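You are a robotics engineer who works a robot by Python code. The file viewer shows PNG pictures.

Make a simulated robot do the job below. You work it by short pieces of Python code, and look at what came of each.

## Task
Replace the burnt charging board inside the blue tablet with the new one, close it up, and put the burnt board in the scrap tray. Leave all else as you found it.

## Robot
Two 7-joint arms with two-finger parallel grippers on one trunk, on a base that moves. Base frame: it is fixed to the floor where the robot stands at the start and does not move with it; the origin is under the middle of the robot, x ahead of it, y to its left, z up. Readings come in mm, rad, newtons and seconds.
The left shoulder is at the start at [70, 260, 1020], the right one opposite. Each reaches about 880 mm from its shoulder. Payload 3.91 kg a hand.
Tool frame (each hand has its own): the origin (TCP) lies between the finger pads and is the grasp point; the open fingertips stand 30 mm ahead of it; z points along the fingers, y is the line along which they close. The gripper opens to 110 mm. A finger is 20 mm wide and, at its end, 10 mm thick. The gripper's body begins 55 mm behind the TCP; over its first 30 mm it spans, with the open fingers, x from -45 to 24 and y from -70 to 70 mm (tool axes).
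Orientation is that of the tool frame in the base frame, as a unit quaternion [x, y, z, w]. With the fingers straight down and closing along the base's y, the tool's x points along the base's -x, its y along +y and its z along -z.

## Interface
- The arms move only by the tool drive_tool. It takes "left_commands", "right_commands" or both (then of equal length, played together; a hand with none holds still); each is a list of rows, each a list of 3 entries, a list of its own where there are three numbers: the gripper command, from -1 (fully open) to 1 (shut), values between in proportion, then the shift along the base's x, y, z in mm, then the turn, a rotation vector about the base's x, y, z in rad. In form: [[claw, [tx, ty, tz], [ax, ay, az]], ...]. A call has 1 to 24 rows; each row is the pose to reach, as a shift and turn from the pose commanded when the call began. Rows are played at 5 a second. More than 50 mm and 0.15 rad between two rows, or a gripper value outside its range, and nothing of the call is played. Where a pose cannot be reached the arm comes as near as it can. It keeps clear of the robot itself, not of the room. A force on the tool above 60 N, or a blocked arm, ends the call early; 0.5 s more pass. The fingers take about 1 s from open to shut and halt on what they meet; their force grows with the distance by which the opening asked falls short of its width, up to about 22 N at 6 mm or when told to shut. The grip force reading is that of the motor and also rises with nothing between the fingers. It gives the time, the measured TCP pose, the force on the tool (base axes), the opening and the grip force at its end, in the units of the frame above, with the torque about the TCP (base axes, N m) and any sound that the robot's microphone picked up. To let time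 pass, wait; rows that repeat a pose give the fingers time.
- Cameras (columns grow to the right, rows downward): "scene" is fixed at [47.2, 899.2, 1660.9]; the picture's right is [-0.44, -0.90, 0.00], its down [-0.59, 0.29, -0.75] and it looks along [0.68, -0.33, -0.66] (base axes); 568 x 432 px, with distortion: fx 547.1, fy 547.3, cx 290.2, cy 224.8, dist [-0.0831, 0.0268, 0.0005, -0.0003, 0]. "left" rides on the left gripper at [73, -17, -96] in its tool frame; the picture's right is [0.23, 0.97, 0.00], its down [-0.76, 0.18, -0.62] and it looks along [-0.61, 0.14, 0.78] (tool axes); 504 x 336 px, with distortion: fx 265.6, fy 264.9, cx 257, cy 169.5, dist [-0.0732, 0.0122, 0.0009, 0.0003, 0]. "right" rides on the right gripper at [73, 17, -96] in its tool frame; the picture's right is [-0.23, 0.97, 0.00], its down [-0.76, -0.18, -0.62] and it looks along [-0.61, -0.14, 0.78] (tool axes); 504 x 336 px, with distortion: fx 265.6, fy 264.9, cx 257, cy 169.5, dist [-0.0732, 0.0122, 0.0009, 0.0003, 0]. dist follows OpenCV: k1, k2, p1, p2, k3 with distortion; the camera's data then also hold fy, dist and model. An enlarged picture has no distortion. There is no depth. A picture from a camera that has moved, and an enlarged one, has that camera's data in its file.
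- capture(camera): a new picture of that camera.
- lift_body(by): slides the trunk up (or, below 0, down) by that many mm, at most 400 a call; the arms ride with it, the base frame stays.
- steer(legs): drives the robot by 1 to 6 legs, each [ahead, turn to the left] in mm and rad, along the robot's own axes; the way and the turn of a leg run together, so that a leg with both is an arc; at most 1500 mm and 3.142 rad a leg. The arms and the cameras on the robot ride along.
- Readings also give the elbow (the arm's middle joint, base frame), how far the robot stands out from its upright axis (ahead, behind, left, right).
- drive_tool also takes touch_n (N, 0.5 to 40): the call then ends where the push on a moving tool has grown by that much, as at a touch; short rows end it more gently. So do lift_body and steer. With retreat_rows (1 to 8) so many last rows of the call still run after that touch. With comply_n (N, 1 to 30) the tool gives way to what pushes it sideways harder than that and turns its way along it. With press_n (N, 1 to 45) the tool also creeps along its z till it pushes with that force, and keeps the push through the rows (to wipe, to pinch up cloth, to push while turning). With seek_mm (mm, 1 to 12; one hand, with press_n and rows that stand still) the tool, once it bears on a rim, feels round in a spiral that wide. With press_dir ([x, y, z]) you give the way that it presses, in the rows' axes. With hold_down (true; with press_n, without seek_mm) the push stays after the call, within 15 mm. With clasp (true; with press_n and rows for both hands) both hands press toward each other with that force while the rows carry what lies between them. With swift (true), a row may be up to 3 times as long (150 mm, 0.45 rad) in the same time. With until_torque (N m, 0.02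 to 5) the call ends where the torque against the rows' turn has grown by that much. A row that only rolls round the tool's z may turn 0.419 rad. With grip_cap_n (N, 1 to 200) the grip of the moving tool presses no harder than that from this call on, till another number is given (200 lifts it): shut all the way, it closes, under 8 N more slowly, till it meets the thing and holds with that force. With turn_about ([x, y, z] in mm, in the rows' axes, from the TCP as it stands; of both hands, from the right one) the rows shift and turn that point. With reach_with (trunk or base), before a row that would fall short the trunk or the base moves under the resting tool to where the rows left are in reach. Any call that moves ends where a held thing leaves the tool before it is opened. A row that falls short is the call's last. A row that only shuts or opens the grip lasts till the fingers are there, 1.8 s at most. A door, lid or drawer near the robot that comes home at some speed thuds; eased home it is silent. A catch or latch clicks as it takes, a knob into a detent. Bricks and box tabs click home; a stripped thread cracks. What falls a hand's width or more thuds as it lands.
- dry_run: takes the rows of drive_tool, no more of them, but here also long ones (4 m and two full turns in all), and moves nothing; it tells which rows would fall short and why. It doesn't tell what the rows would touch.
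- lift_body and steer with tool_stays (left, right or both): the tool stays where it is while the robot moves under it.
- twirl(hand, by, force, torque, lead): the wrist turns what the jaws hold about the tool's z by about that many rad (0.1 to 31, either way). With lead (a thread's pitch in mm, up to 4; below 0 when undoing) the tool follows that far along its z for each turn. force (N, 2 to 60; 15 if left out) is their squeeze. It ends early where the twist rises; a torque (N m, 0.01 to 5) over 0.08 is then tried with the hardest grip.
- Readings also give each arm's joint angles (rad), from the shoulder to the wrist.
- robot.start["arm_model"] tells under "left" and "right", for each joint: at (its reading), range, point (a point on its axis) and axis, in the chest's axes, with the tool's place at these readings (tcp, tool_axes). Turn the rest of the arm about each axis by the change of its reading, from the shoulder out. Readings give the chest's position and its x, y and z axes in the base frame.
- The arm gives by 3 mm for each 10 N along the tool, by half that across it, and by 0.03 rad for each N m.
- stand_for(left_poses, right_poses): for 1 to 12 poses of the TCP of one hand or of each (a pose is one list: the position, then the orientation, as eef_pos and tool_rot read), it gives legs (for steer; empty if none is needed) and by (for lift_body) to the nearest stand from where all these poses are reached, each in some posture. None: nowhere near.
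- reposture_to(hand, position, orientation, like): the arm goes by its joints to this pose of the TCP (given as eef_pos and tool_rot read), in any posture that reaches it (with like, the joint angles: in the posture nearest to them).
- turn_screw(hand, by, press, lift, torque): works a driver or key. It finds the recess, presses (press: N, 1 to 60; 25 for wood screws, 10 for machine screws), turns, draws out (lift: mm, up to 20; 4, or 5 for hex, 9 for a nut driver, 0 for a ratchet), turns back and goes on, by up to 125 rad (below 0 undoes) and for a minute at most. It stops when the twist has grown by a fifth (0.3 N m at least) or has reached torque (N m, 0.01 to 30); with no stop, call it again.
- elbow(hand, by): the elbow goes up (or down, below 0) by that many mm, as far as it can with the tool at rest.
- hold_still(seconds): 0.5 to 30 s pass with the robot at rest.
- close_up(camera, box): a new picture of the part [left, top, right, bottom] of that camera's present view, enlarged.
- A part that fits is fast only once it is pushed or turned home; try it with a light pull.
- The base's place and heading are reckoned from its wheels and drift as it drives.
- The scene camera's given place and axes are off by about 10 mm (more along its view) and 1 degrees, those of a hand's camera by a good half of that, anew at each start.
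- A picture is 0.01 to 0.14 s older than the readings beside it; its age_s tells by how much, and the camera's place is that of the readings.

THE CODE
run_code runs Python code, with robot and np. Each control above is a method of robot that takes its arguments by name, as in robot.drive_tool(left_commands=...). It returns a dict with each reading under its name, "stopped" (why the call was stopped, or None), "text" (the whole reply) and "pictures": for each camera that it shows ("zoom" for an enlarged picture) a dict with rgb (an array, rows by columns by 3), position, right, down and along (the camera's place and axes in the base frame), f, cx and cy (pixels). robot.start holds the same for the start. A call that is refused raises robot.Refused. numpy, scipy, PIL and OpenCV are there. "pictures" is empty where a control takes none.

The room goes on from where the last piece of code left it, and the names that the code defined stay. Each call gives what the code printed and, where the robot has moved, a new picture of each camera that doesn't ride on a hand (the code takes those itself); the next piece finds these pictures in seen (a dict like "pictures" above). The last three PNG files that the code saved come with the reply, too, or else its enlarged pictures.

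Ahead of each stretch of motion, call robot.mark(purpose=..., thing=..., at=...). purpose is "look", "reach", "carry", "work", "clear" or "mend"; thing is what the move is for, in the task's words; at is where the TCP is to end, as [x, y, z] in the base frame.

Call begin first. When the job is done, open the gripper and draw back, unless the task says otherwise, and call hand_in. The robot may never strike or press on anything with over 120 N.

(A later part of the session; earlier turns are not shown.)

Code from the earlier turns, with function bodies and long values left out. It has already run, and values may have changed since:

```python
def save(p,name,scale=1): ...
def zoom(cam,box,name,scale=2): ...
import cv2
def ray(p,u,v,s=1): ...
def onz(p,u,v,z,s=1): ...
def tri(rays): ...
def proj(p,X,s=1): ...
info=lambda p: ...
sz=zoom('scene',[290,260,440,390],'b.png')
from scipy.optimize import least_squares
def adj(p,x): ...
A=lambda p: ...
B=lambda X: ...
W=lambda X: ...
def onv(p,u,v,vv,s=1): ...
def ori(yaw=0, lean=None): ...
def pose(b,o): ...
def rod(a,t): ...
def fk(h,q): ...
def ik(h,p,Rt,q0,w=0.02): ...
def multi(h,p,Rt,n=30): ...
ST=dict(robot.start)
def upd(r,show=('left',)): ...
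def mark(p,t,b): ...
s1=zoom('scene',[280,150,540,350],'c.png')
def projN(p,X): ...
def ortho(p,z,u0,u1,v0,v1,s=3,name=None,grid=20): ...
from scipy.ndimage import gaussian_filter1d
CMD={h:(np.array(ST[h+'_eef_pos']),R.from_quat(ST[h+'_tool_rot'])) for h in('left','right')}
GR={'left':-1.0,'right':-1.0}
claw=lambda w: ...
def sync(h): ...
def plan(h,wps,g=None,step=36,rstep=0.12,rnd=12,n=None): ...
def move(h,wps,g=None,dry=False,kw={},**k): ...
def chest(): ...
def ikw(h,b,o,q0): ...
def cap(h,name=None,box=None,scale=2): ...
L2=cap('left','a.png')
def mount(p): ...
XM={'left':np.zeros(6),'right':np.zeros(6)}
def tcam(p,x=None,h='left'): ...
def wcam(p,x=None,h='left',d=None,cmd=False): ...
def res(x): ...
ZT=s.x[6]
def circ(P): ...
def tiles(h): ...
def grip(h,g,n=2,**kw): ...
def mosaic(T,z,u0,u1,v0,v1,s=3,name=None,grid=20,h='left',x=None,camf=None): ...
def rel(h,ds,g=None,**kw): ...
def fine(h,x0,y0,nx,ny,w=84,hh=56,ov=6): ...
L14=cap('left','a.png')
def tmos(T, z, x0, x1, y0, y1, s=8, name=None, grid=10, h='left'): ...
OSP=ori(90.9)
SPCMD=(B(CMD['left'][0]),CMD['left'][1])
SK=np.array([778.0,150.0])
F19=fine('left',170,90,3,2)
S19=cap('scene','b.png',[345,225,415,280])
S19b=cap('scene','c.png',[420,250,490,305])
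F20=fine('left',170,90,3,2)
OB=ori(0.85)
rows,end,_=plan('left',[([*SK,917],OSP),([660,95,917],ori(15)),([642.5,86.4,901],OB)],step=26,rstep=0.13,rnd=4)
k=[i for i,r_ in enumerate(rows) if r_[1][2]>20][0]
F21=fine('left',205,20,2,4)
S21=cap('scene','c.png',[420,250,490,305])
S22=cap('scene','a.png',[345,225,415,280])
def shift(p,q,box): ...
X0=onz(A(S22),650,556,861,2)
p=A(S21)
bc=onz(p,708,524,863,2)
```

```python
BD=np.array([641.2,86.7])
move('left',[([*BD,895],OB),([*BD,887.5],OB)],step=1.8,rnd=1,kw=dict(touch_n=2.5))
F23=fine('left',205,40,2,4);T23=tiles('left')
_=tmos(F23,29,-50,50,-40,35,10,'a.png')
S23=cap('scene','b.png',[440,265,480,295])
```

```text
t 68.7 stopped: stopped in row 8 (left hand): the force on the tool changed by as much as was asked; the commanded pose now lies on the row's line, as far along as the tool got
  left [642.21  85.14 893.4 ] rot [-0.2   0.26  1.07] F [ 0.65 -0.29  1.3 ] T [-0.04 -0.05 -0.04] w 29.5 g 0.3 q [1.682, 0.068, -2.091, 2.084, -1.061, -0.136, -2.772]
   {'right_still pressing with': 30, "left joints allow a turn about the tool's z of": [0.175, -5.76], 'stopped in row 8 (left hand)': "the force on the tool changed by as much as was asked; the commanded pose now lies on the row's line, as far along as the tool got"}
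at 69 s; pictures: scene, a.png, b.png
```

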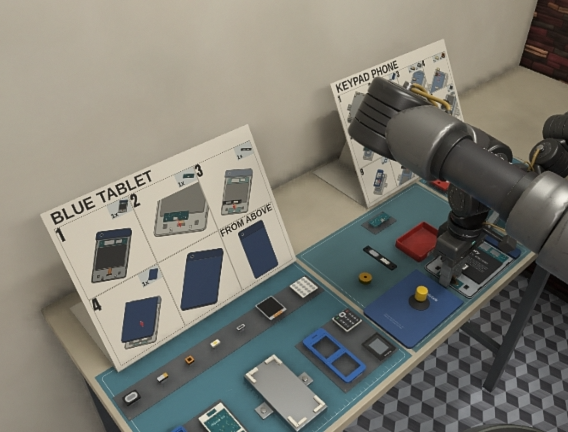

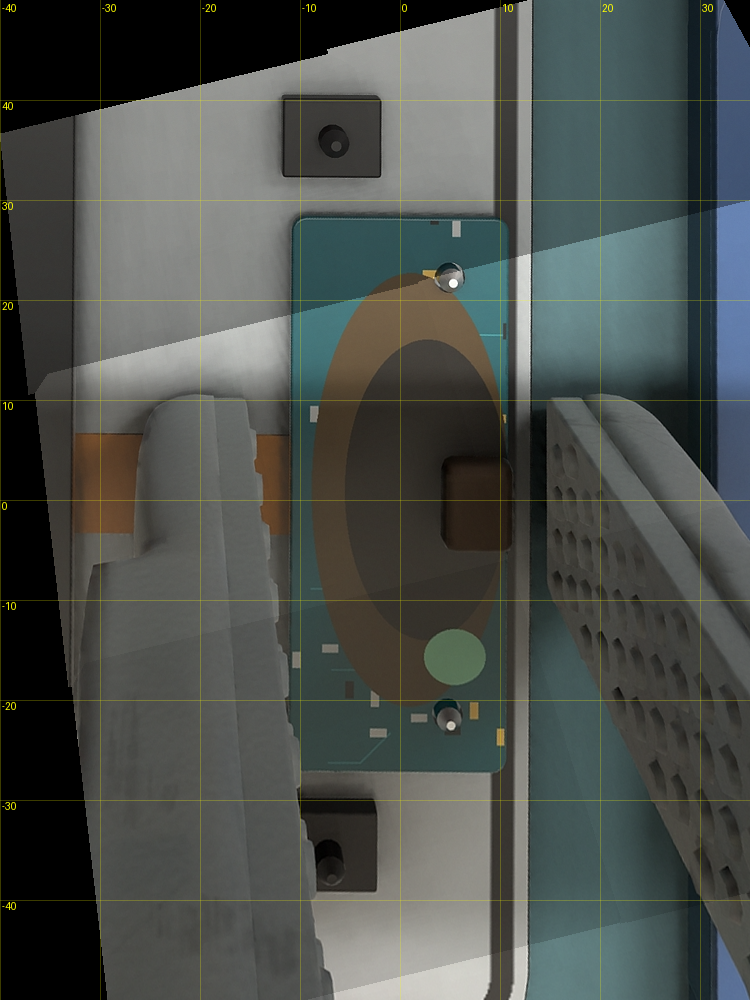

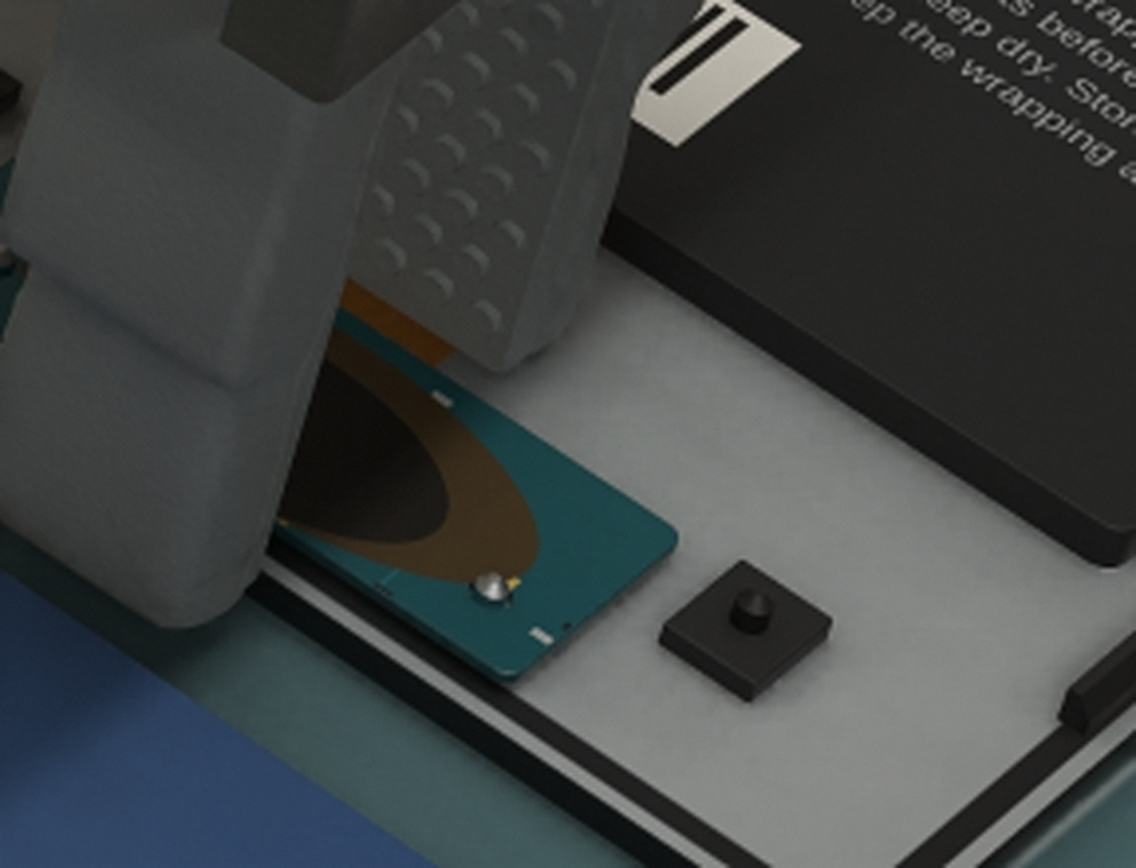

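```python
XM['left']=XM['left']+np.array([1.2,-0.4,-2.2,0,0,0]); ZT=ZT+2.2
r=upd(robot.drive_tool(left_commands=[[claw(29),[0,0,0.7],[0,0,0]]]+[[1,[0,0,0.7],[0,0,0]]]*2));GR['left']=1;sync('left')
F24=fine('left',205,40,2,4);T24=tiles('left')
_=tmos(F24,28.5,-50,50,-40,35,10,'a.png')
S24=cap('scene','b.png',[440,265,480,295])
```

```text
t 69.6 stopped: None
  left [641.27  86.24 895.4 ] rot [0.29 0.42 1.07] F [0.36 0.52 1.3 ] T [0. 0. 0.] w 20.9 g 22.1 q [1.686, 0.066, -2.091, 2.08, -1.065, -0.126, -2.772]
   {'left_mean force': [-0.51, -0.28, 0.65], 'right_mean force': [-0.37, -0.03, 29.37], 'right_still pressing with': 30, "left joints allow a turn about the tool's z of": [0.175, -5.76], 'heard': 'pop'}
at 70 s; pictures: scene, a.png, b.png
```

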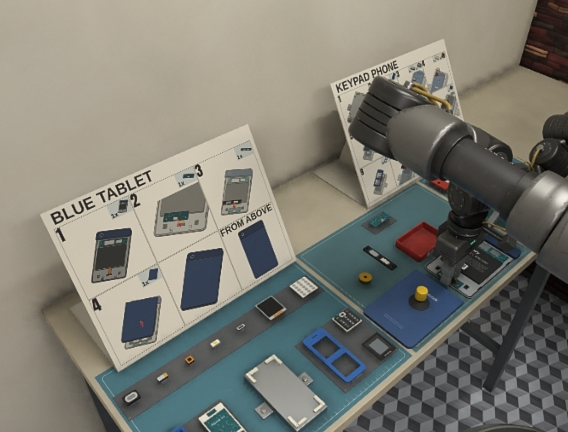

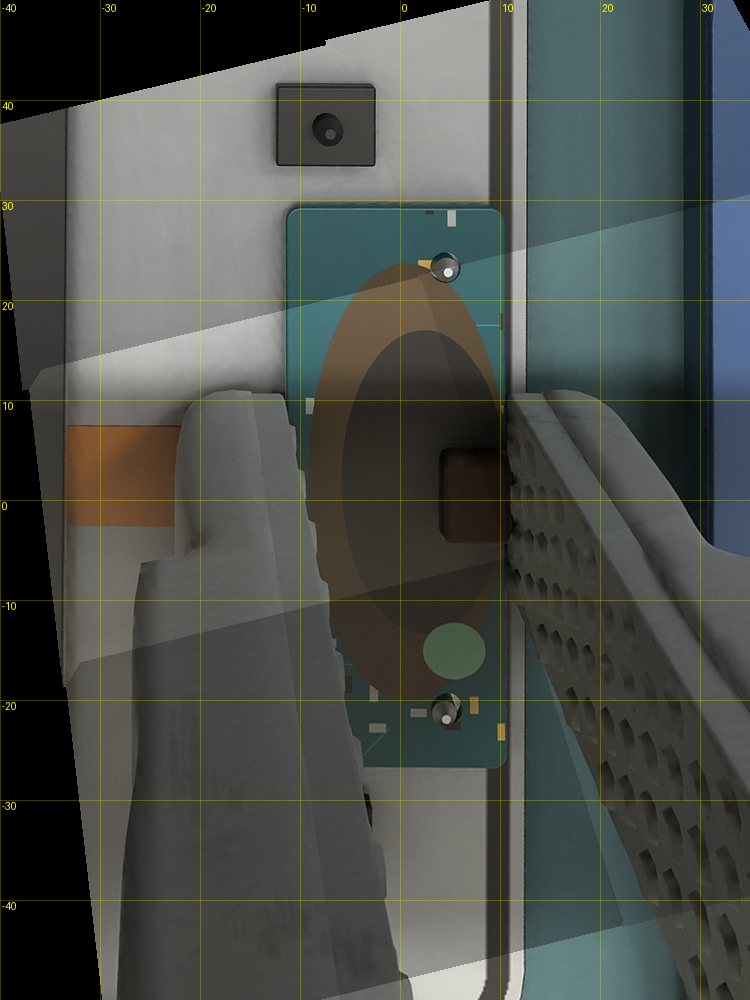

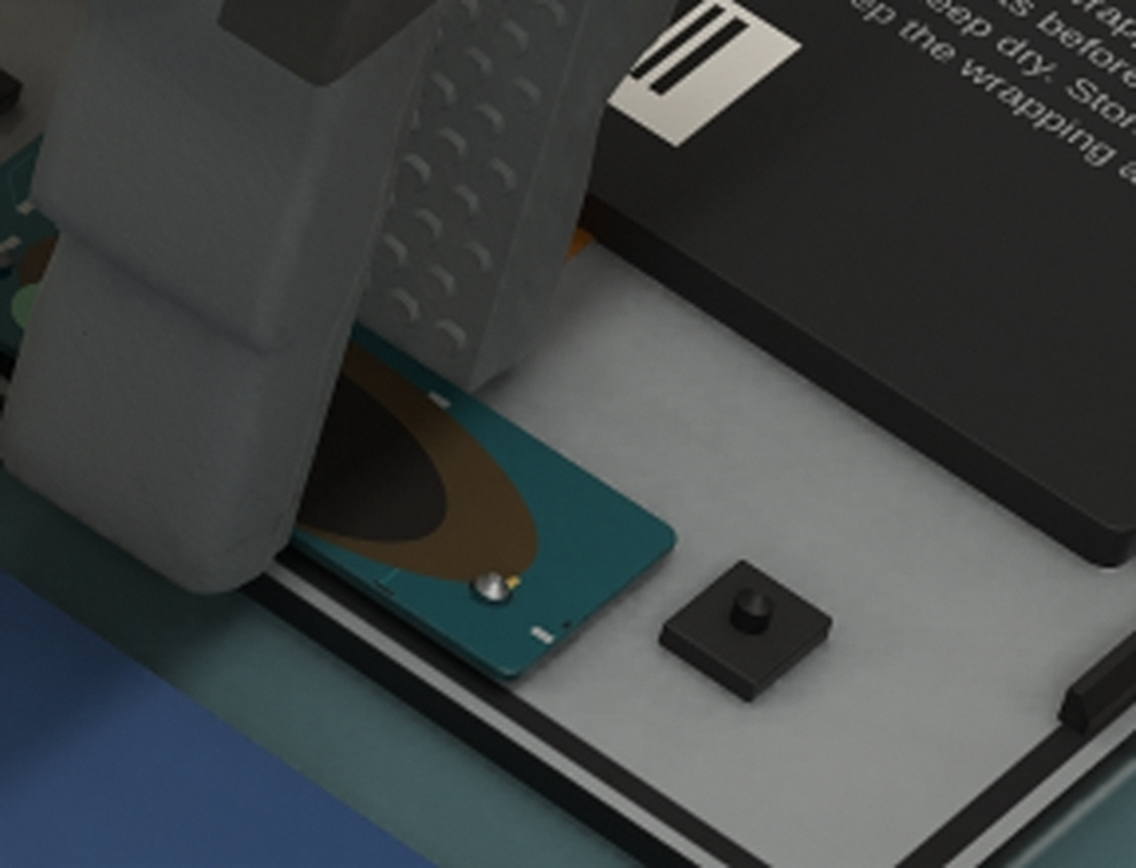

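```python
CMD['left']=(W([*BD,893.0]),OB)
mark('work','burnt charging board (lift it off its pins)',[*BD,898])
r=rel('left',[[0,0,z] for z in(0.8,1.8,2.9,4,5)])
F25=fine('left',205,40,2,4);T25=tiles('left')
_=tmos(F25,28.5,-50,50,-40,35,10,'a.png')
S25=cap('scene','b.png',[430,260,480,298])
```

```text
t 71.1 stopped: None
  left [642.21  87.01 899.6 ] rot [0.29 0.42 1.07] F [-0.27 -0.96 -0.7 ] T [ 0.01 -0.01  0.01] w 20.8 g 22.1 q [1.696, 0.07, -2.084, 2.089, -1.068, -0.117, -2.768]
   {'right_still pressing with': 30, "left joints allow a turn about the tool's z of": [0.175, -5.76]}
at 71 s; pictures: scene, a.png, b.png
```

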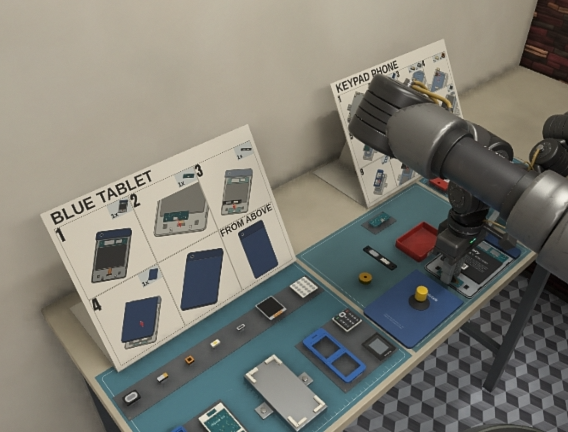

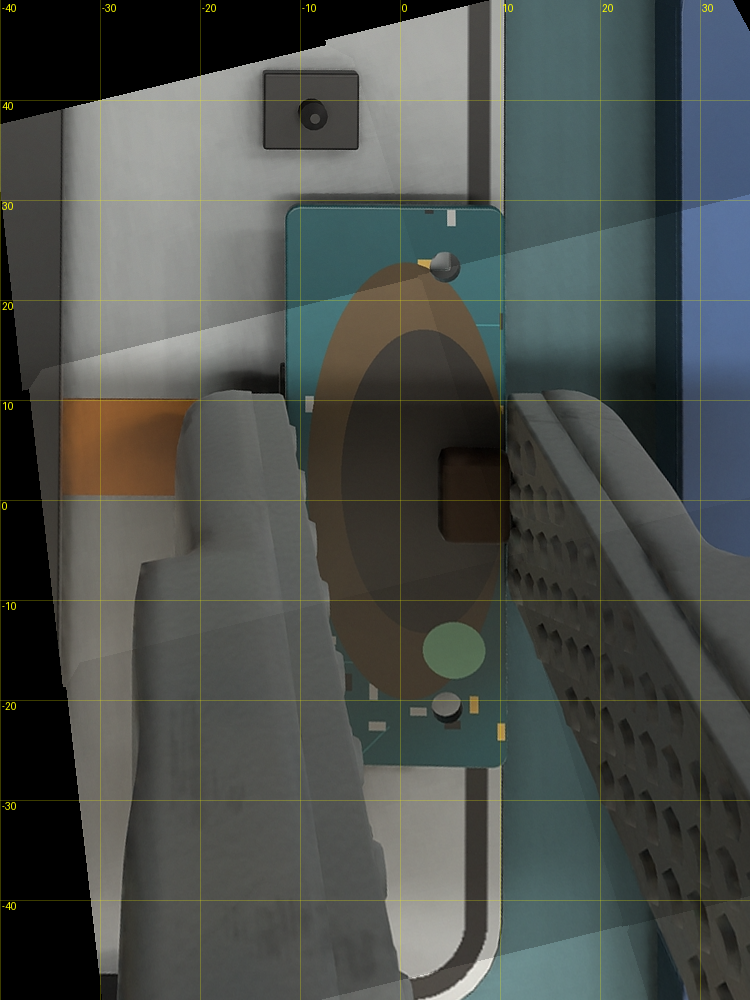

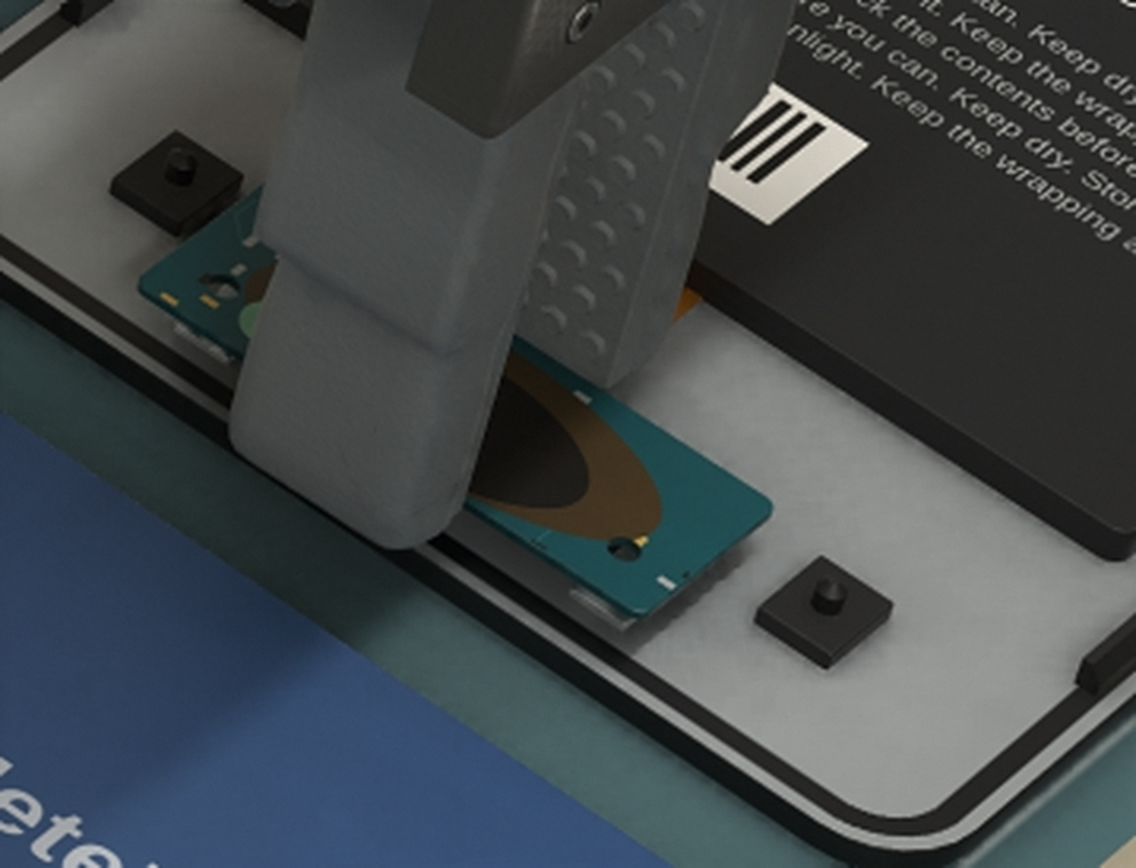

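```python
zr=ZT+16
print([B(onz(wcam(L14),*q,zr,2)) for q in[(256,0),(252,250),(0,205)]],[B(onz(wcam(L2),*q,zr,2)) for q in[(84,318),(303,345)]])
print([B(onz(A(s1),*q,zr,2)) for q in[(497,388),(618,309),(724,375),(602,463)]])
TRY=np.array([751.0,46.0])
mark('carry','burnt charging board',[*TRY,893])
wp=[([646,86,922],ori(5)),([738,50,924],ori(86)),([*TRY,912],ori(90))]
move('left',wp,step=22,rstep=0.13,rnd=4)
L26=cap('left','a.png');T26=tiles('left')
_=tmos(T26,B(ST['left_eef_pos'])[2]-zr,-60,60,-140,60,5,'b.png')
S26=cap('scene','c.png',[430,260,480,298])
```

```text
[array([714.71,  33.23, 876.34]), array([716.88,  92.6 , 876.34]), array([782.7 ,  94.79, 876.34])] [array([723.8 ,  -6.58, 876.34]), array([715.38,  94.44, 876.34])]
[array([789.05,  92.48, 876.34]), array([787.71,  -5.08, 876.34]), array([719.02,  -4.74, 876.34]), array([719.23,  95.39, 876.34])]
t 74.5 stopped: None
  left [750.97  46.73 913.  ] rot [-0.33  0.43 90.21] F [ 0.47  0.18 -0.6 ] T [ 0.01 -0.   -0.04] w 20.8 g 22.9 q [1.648, 0.037, -1.953, 1.634, -1.176, 0.054, -1.574]
   {'right_still pressing with': 30, "left joints allow a turn about the tool's z of": [1.571, -4.538]}
at 75 s; pictures: scene, a.png, b.png, c.png
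```

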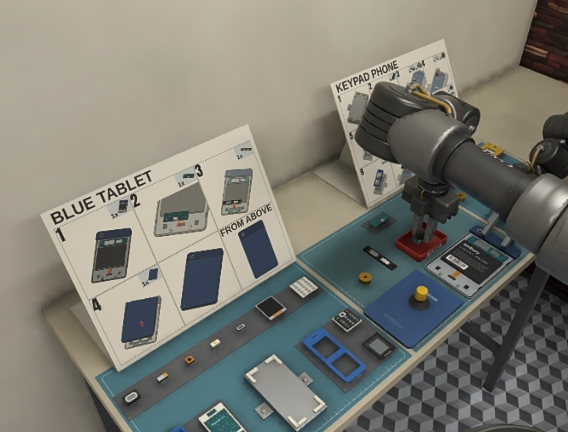

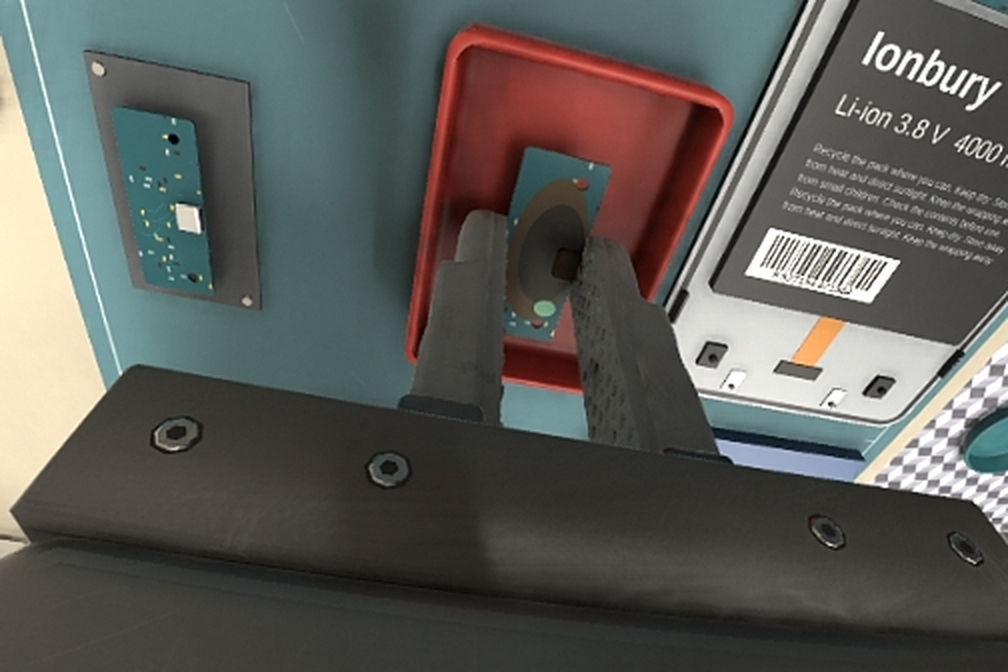

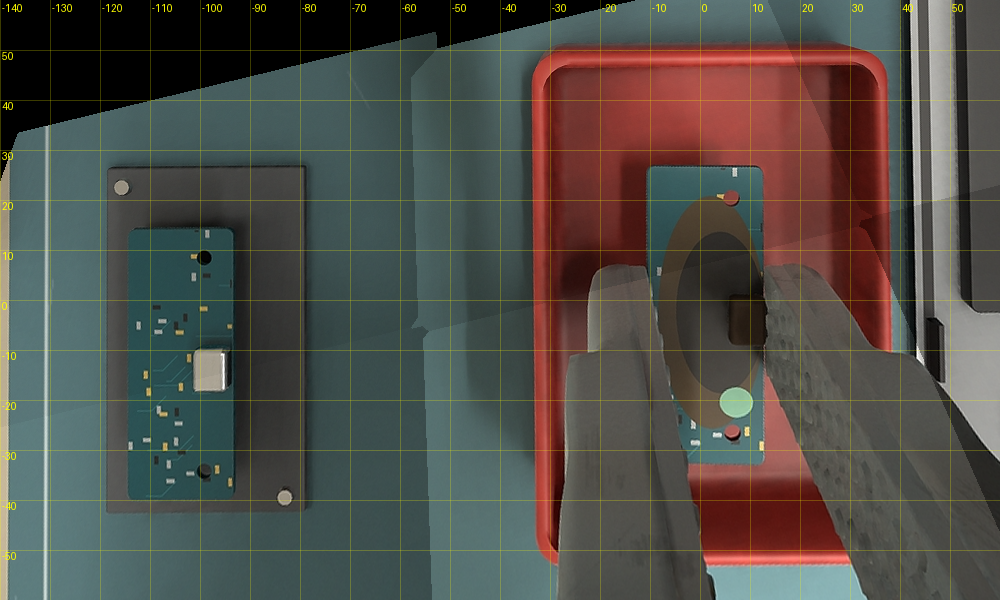

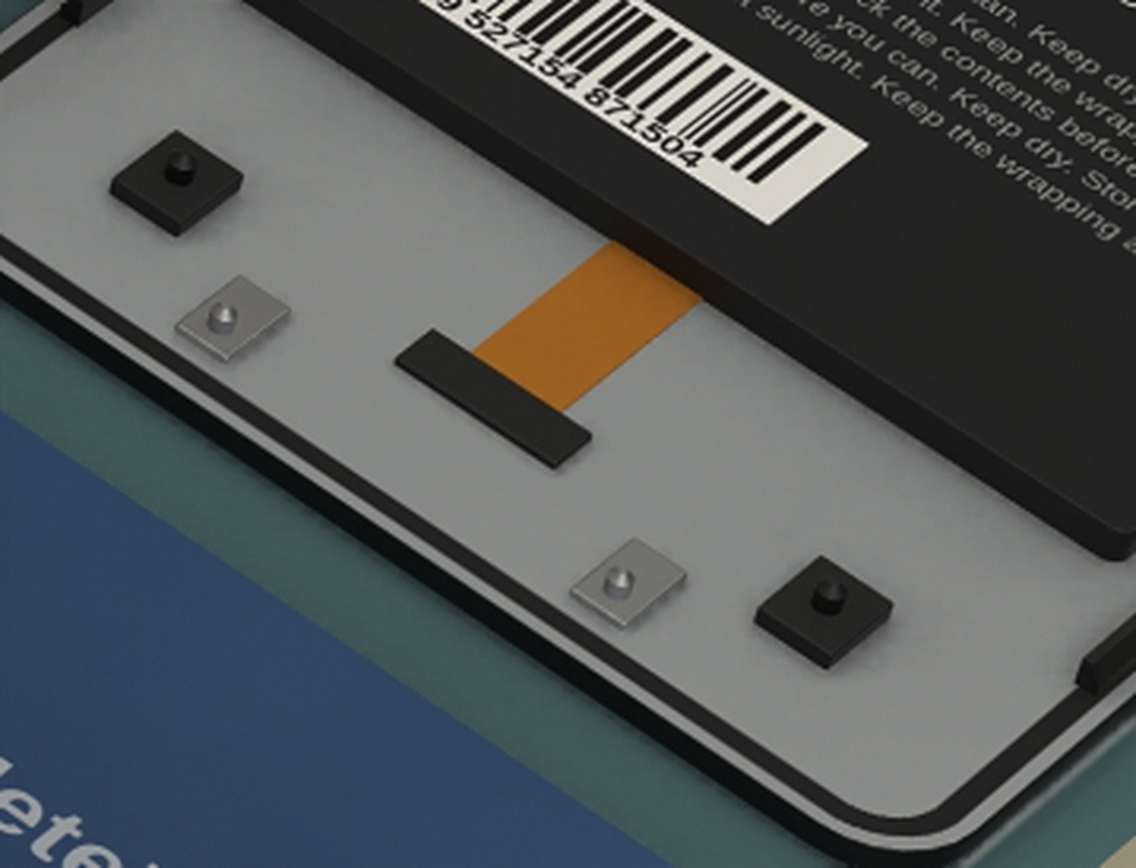

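```python
move('left',[([750.3,46.5,898],None),([750.3,46.5,888],None)],step=3.2,rnd=0,kw=dict(touch_n=2.5))
mark('clear','burnt charging board',[*TRY,920])
grip('left',claw(32),1)
CMD['left']=(W([750.3,46.5,B(ST['left_eef_pos'])[2]-1]),ori(90))
NB=np.array([857.5,61.4])
mark('reach','new charging board',[*NB,900])
move('left',[([751,46.5,922],ori(90)),([845,60,922],None),([*NB,909],ori(90.3))],step=22,rnd=4)
L27=cap('left','a.png');T27=tiles('left');F27=fine('left',205,40,2,4)
_=tmos(F27,38,-45,45,-35,35,10,'b.png')
S27=cap('scene','c.png',[350,198,410,243])
```

```text
t 76.9 stopped: stopped in row 9 (left hand): the force on the tool changed by as much as was asked; the commanded pose now lies on the row's line, as far along as the tool got
  left [750.85  45.2  893.9 ] rot [-0.58  0.47 89.96] F [ 0.22 -0.69  0.4 ] T [ 0.04 -0.   -0.03] w 20.8 g 21.5 q [1.613, 0.028, -1.974, 1.607, -1.157, 0.028, -1.593]
   {'right_still pressing with': 30, "left joints allow a turn about the tool's z of": [1.571, -4.712], 'stopped in row 9 (left hand)': "the force on the tool changed by as much as was asked; the commanded pose now lies on the row's line, as far along as the tool got"}
t 77.4 stopped: None
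  left [750.66  45.26 894.  ] rot [-0.6   0.34 89.96] F [-1.01 -0.65  1.2 ] T [ 0.05  0.03 -0.02] w 32.1 g 0.0 q [1.613, 0.03, -1.974, 1.609, -1.157, 0.026, -1.592]
   {'left_mean force': [0.12, -0.17, 0.27], 'right_mean force': [-0.32, 0.36, 29.87], 'right_still pressing with': 30, "left joints allow a turn about the tool's z of": [1.571, -4.712]}
t 79.6 stopped: None
  left [858.33  59.82 910.2 ] rot [-0.45  0.45 90.53] F [-0.44 -0.81  0.2 ] T [-0.02 -0.   -0.03] w 32.1 g 0.1 q [1.635, -0.054, -2.059, 1.115, -1.14, 0.274, -1.944]
   {'right_still pressing with': 30, "left joints allow a turn about the tool's z of": [1.396, -5.061]}
at 80 s; pictures: scene, a.png, b.png, c.png
```

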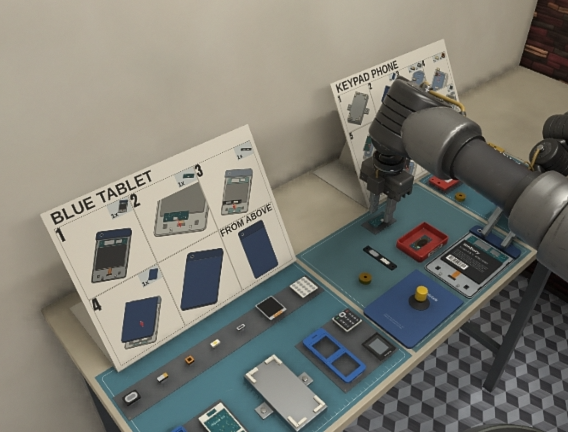

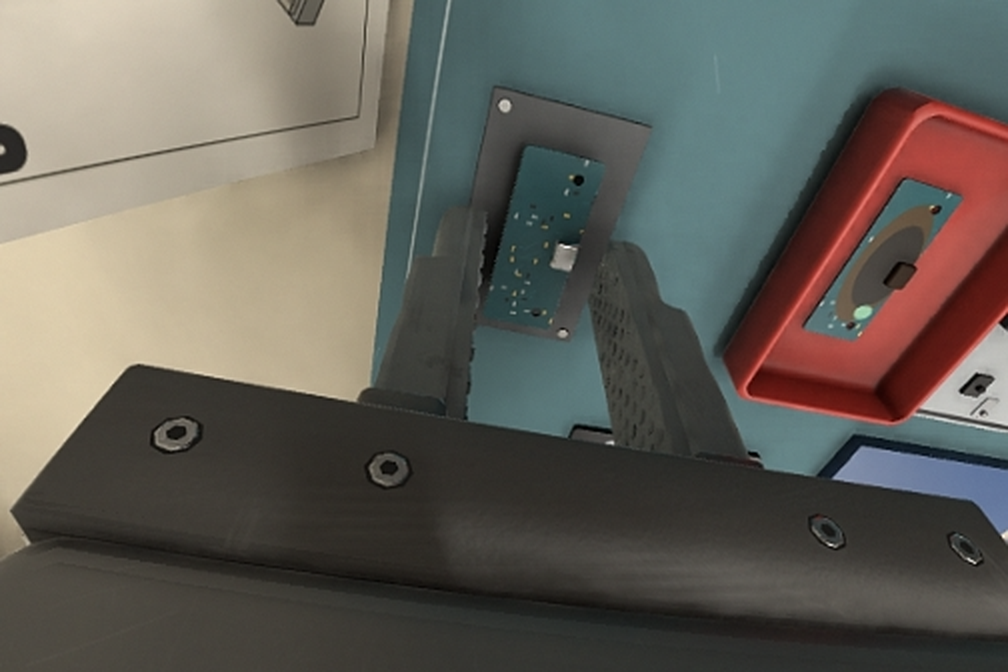

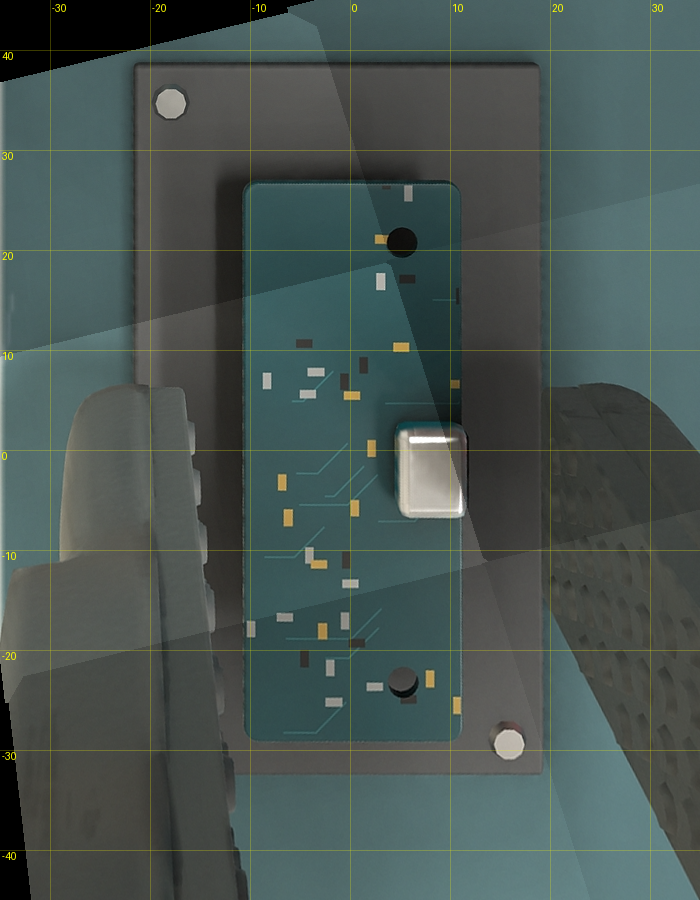

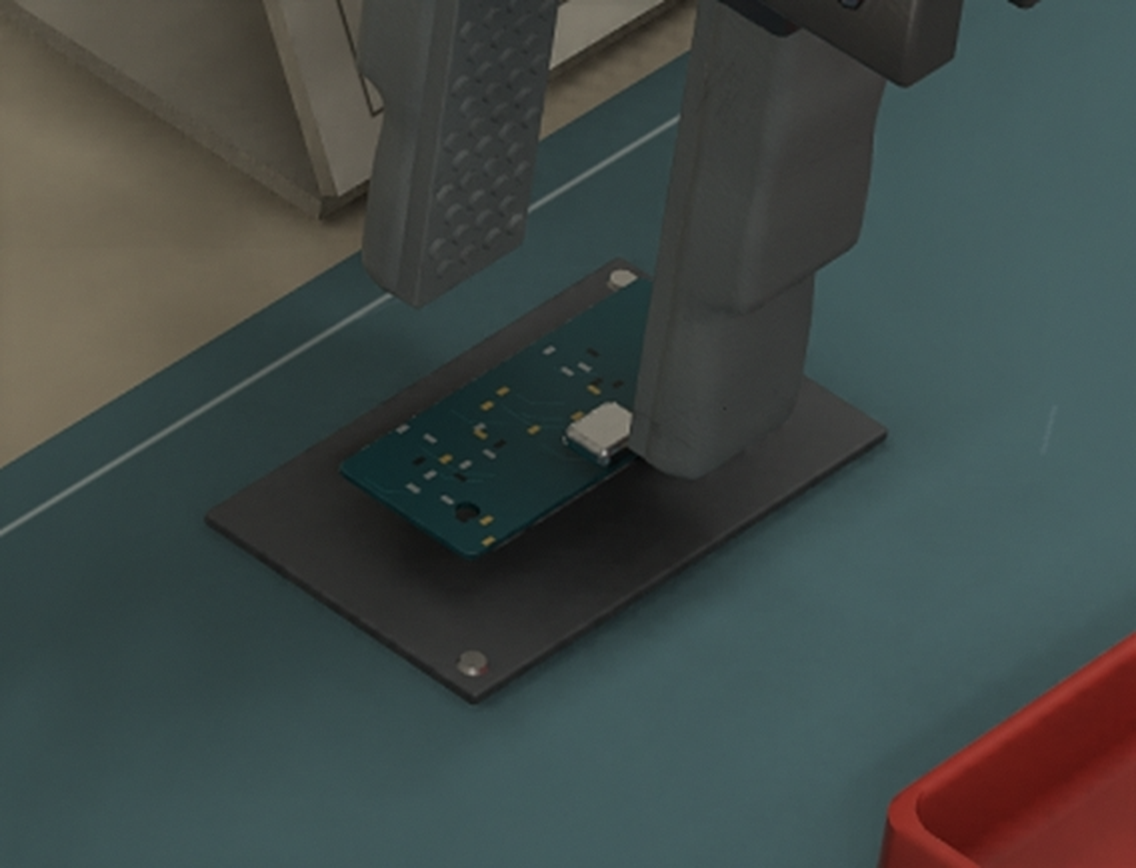

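```python
NBG=np.array([857.1,63.0,899.5]);ONB=ori(90.4)
move('left',[(NBG+[0,0,4],ONB),(NBG,ONB)],step=3,rnd=1)
F28=fine('left',205,40,2,4)
_=tmos(F28,28.5,-45,45,-35,35,10,'b.png')
S28=cap('scene','c.png',[350,198,410,243])
def hole(T,z,x,y,r=1.5,dark=None,s=40,show=False):
    # fit a circle to the strongest radial edge near radius r, one tile only
    best=max(T,key=lambda p:min(min(proj(tcam(p),[x,y,z])),min(np.array(p['rgb'].shape[1::-1])-proj(tcam(p),[x,y,z]))))
    c=np.array([x,y],float);im=best['rgb'].astype('f4');q=tcam(best)
    for it,wd in enumerate((0.5,0.25,0.2)):
        th=np.linspace(0,2*np.pi,72,endpoint=False);rs=np.arange(r-wd,r+wd,0.02)
        X=np.stack([c[0]+np.outer(np.cos(th),rs),c[1]+np.outer(np.sin(th),rs),np.full((72,len(rs)),z)],-1)
        a,b=projN(q,X);v=cv2.remap(im,a.astype('f4'),b.astype('f4'),cv2.INTER_CUBIC)
        gq=np.linalg.norm(gaussian_filter1d(v,2.5,axis=1,order=1),axis=2);k=gq.argmax(1);P=X[np.arange(72),k,:2]
        so=least_squares(lambda t:np.linalg.norm(P-t[:2],axis=1)-t[2],[*c,r],loss='cauchy',f_scale=0.03);c=so.x[:2];r=so.x[2]
    return np.r_[c,r]
def holes(T,z,a,b,Ltrue,r=1.5):
    h1=hole(T,z,*a,r);h2=hole(T,z,*b,r);Ls=np.linalg.norm(h1[:2]-h2[:2]);c=tcam(T[0])['position'];k=Ltrue/Ls
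    P1=c+(np.r_[h1[:2],z]-c)*k;P2=c+(np.r_[h2[:2],z]-c)*k
    print('app',h1,h2,'L',round(Ls,3),'true',P1,P2);return P1,P2
holes(F25,28.5,(23.3,4.5),(-20.7,4.7),44);holes(F27,38,(20.75,5.2),(-23.2,5.3),44)
```

```text
t 81.1 stopped: None
  left [858.21  63.08 901.4 ] rot [-0.45  0.45 90.53] F [0.41 0.72 0.  ] T [-0.01  0.   -0.02] w 32.1 g 0.1 q [1.621, -0.054, -2.066, 1.11, -1.129, 0.265, -1.948]
   {'right_still pressing with': 30, "left joints allow a turn about the tool's z of": [1.396, -5.061]}
app [23.3   4.47  1.54] [-20.73   4.66   1.55] L 44.026 true [23.32  4.46 28.43] [-20.68   4.64  28.43]
app [20.76  5.17  1.53] [-23.19   5.27   1.54] L 43.95 true [20.71  5.2  38.15] [-23.29   5.3   38.15]
at 81 s; pictures: scene, b.png, c.png
```

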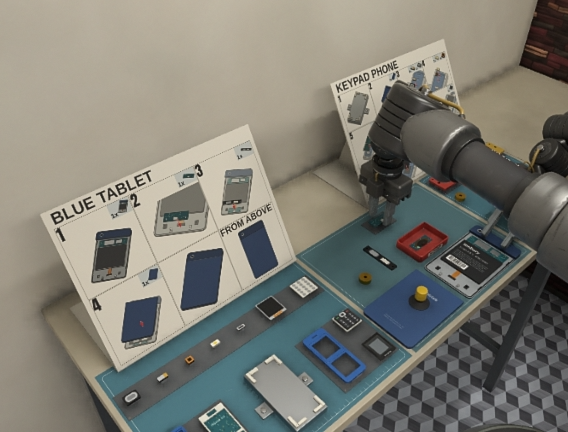

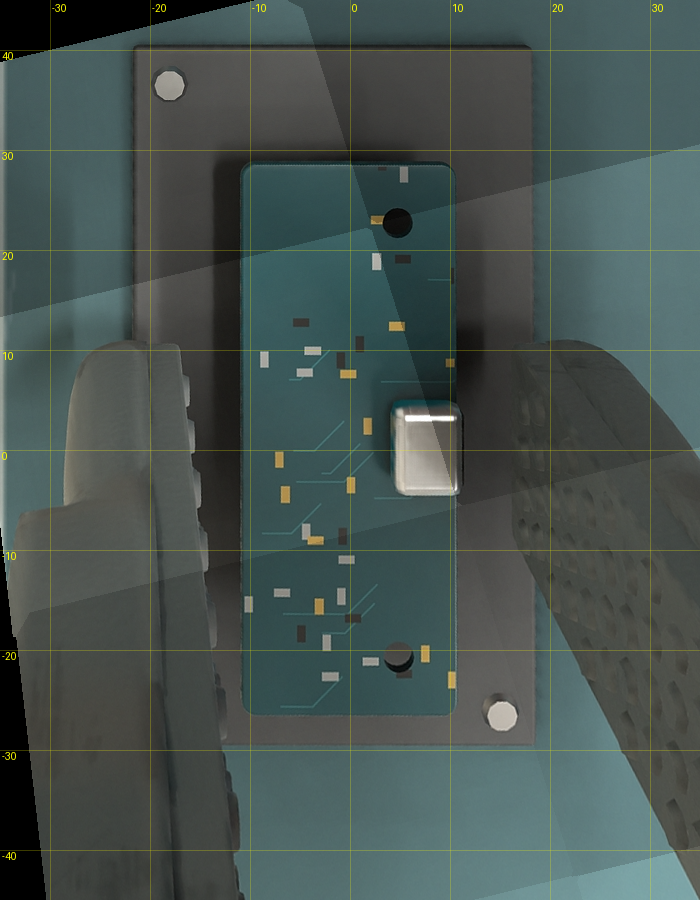

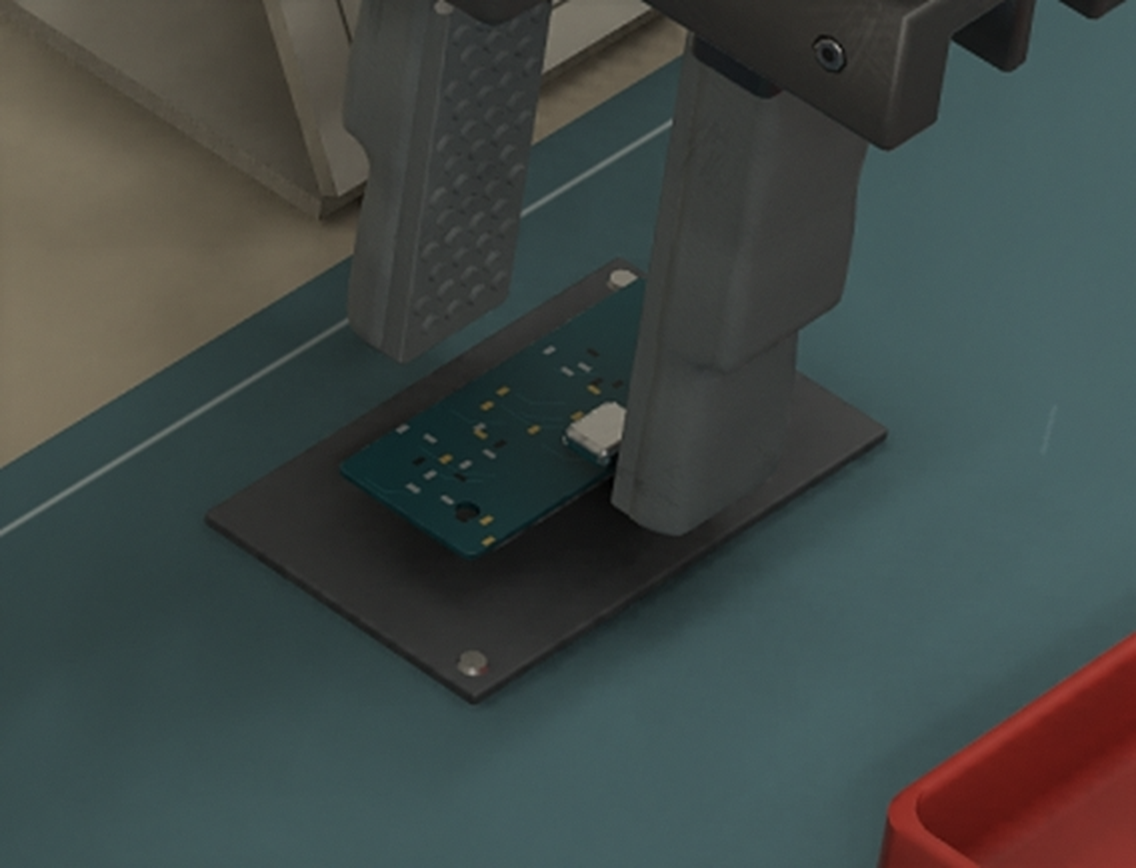

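```python
P1,P2=holes(F28,28.5,(22.7,4.75),(-20.75,4.8),44)
# cross-check with the scene camera: finger corner (x=-10,y=-17,z=30) against the hole at x<0
p=A(S28);hb=onz(p,467,511,870,2)
for zz in(28.5,29,29.5,30,30.5):
    c=tcam(F28[0])['position'];H=c+(np.array([-20.75,4.8,28.5])-c)*(zz-c[2])/(28.5-c[2])
    print(zz,proj(p,hb+ONB.apply(np.array([-9.9,-17,30])-H),2))
```

```text
app [22.76  4.71  1.51] [-20.66   4.83   1.53] L 43.424 true [22.15  5.09 30.17] [-21.85   5.2   30.17]
28.5 [389.91 393.97]
29 [391.62 389.18]
29.5 [393.33 384.39]
30 [395.05 379.6 ]
30.5 [396.76 374.8 ]
at 81 s; pictures: none, as the robot has not moved
```

```python
def xcheck(S,hpx,fpx,Happ,fin,o,zs):
    p=A(S);hb=onz(p,*hpx,868,2);c=tcam(F28[0])['position']
    for zz in zs:
        H=c+(np.array(Happ)-c)*(zz-c[2])/(Happ[2]-c[2]);print(zz,proj(p,hb+o.apply(np.array(fin)-H),2)-fpx)
xcheck(S25,(625,548),(609,387),(23.3,4.47,28.5),(10,-11.4,30),OB,(28,28.5,29,29.5))
print();xcheck(S23,(491,588),(503,372),(23.1,4.7,28.1),(10,-15.7,30),OB,(27.5,28,28.5,29))
print();xcheck(S27,(467,511),(418,306),(-23.19,5.27,38),(-10,-17,30),ONB,(38,39,40))
print();xcheck(S27,(467,511),(524,243),(-23.19,5.27,38),(10,-17,30),ONB,(38,39,40))
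S28z=cap('scene','a.png',[365,207,392,230])
cap('left','b.png',[215,85,335,165])
```

```text
28 [-13.26  12.18]
28.5 [-9.77  8.92]
29 [-6.27  5.66]
29.5 [-2.78  2.4 ]

27.5 [-12.85   5.69]
28 [-8.45  1.63]
28.5 [-4.05 -2.43]
29 [ 0.35 -6.5 ]

38 [-9.27 18.9 ]
39 [-5.93  9.45]
40 [-2.6  0. ]

38 [-6.89 13.91]
39 [-3.56  4.53]
40 [-0.24 -4.85]
at 81 s; pictures: a.png, b.png
```

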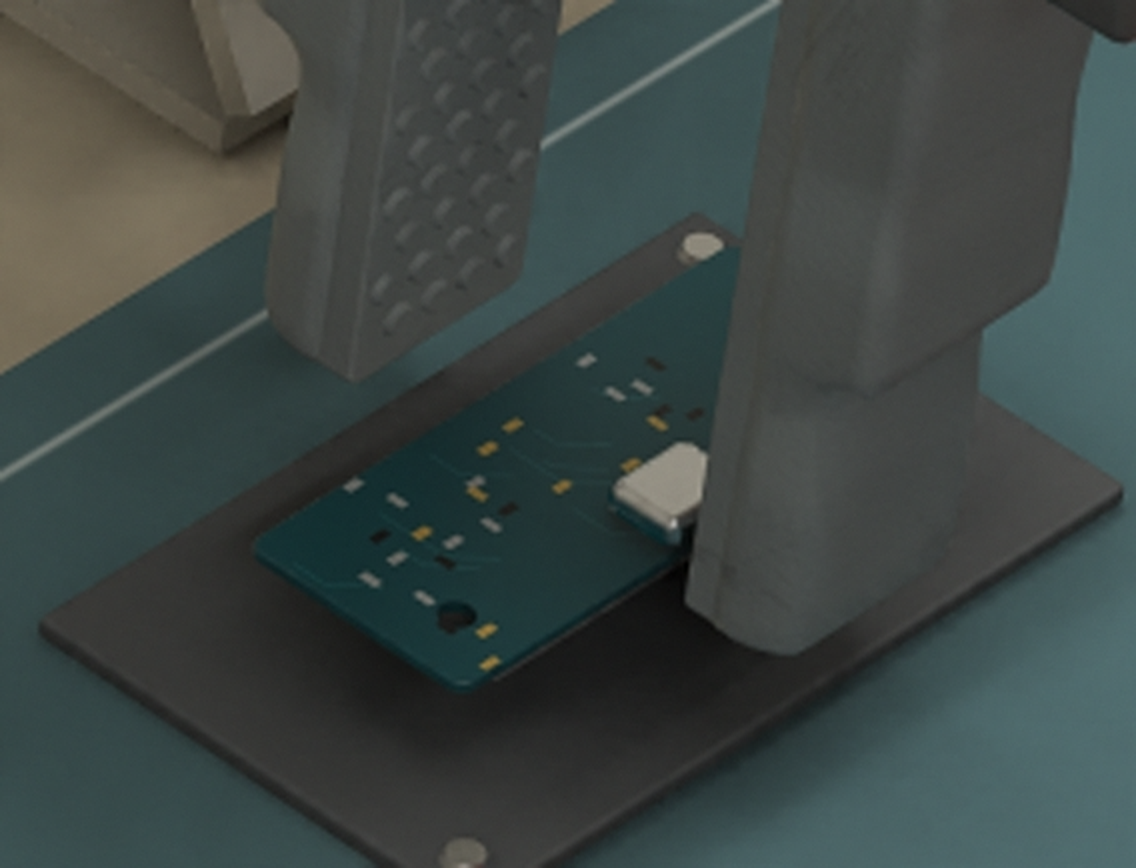

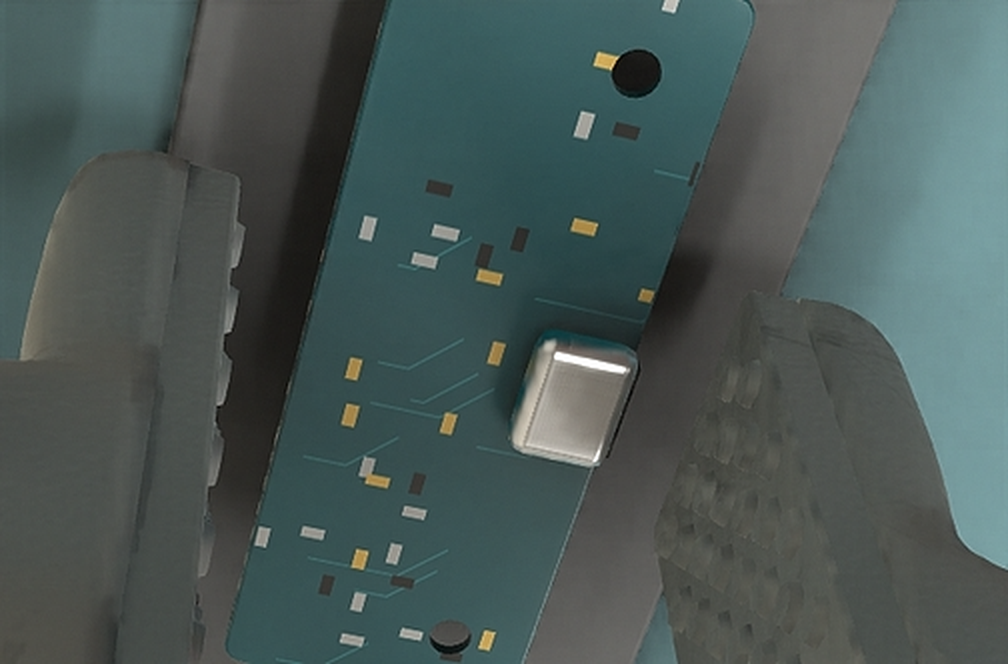

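```python
r=rel('left',[[-0.1,0,-1.1],[-0.2,0,-2.0]])
F29=fine('left',205,40,2,4)
P1,P2=holes(F29,28.5,(22.2,5),(-21.8,5.1),44)
_=tmos(F29,28.5,-45,45,-35,35,10,'b.png')
S29=cap('scene','c.png',[350,198,410,243]);print(shift(S28,S29,(185,100,250,165)))
```

```text
t 81.8 stopped: None
  left [856.48  62.11 899.1 ] rot [-0.45  0.45 90.53] F [ 0.62 -0.38  0.  ] T [0.02 0.03 0.  ] w 32.1 g 0.0 q [1.618, -0.056, -2.066, 1.11, -1.126, 0.262, -1.948]
   {'right_still pressing with': 30, "left joints allow a turn about the tool's z of": [1.396, -5.061]}
app [21.58  4.71  1.32] [-21.97   5.43   1.58] L 43.564 true [21.11  4.99 29.76] [-22.88   5.72  29.76]
(array([ 10.43, -44.5 ]), 0.742289379837559)
at 82 s; pictures: scene, b.png, c.png
```

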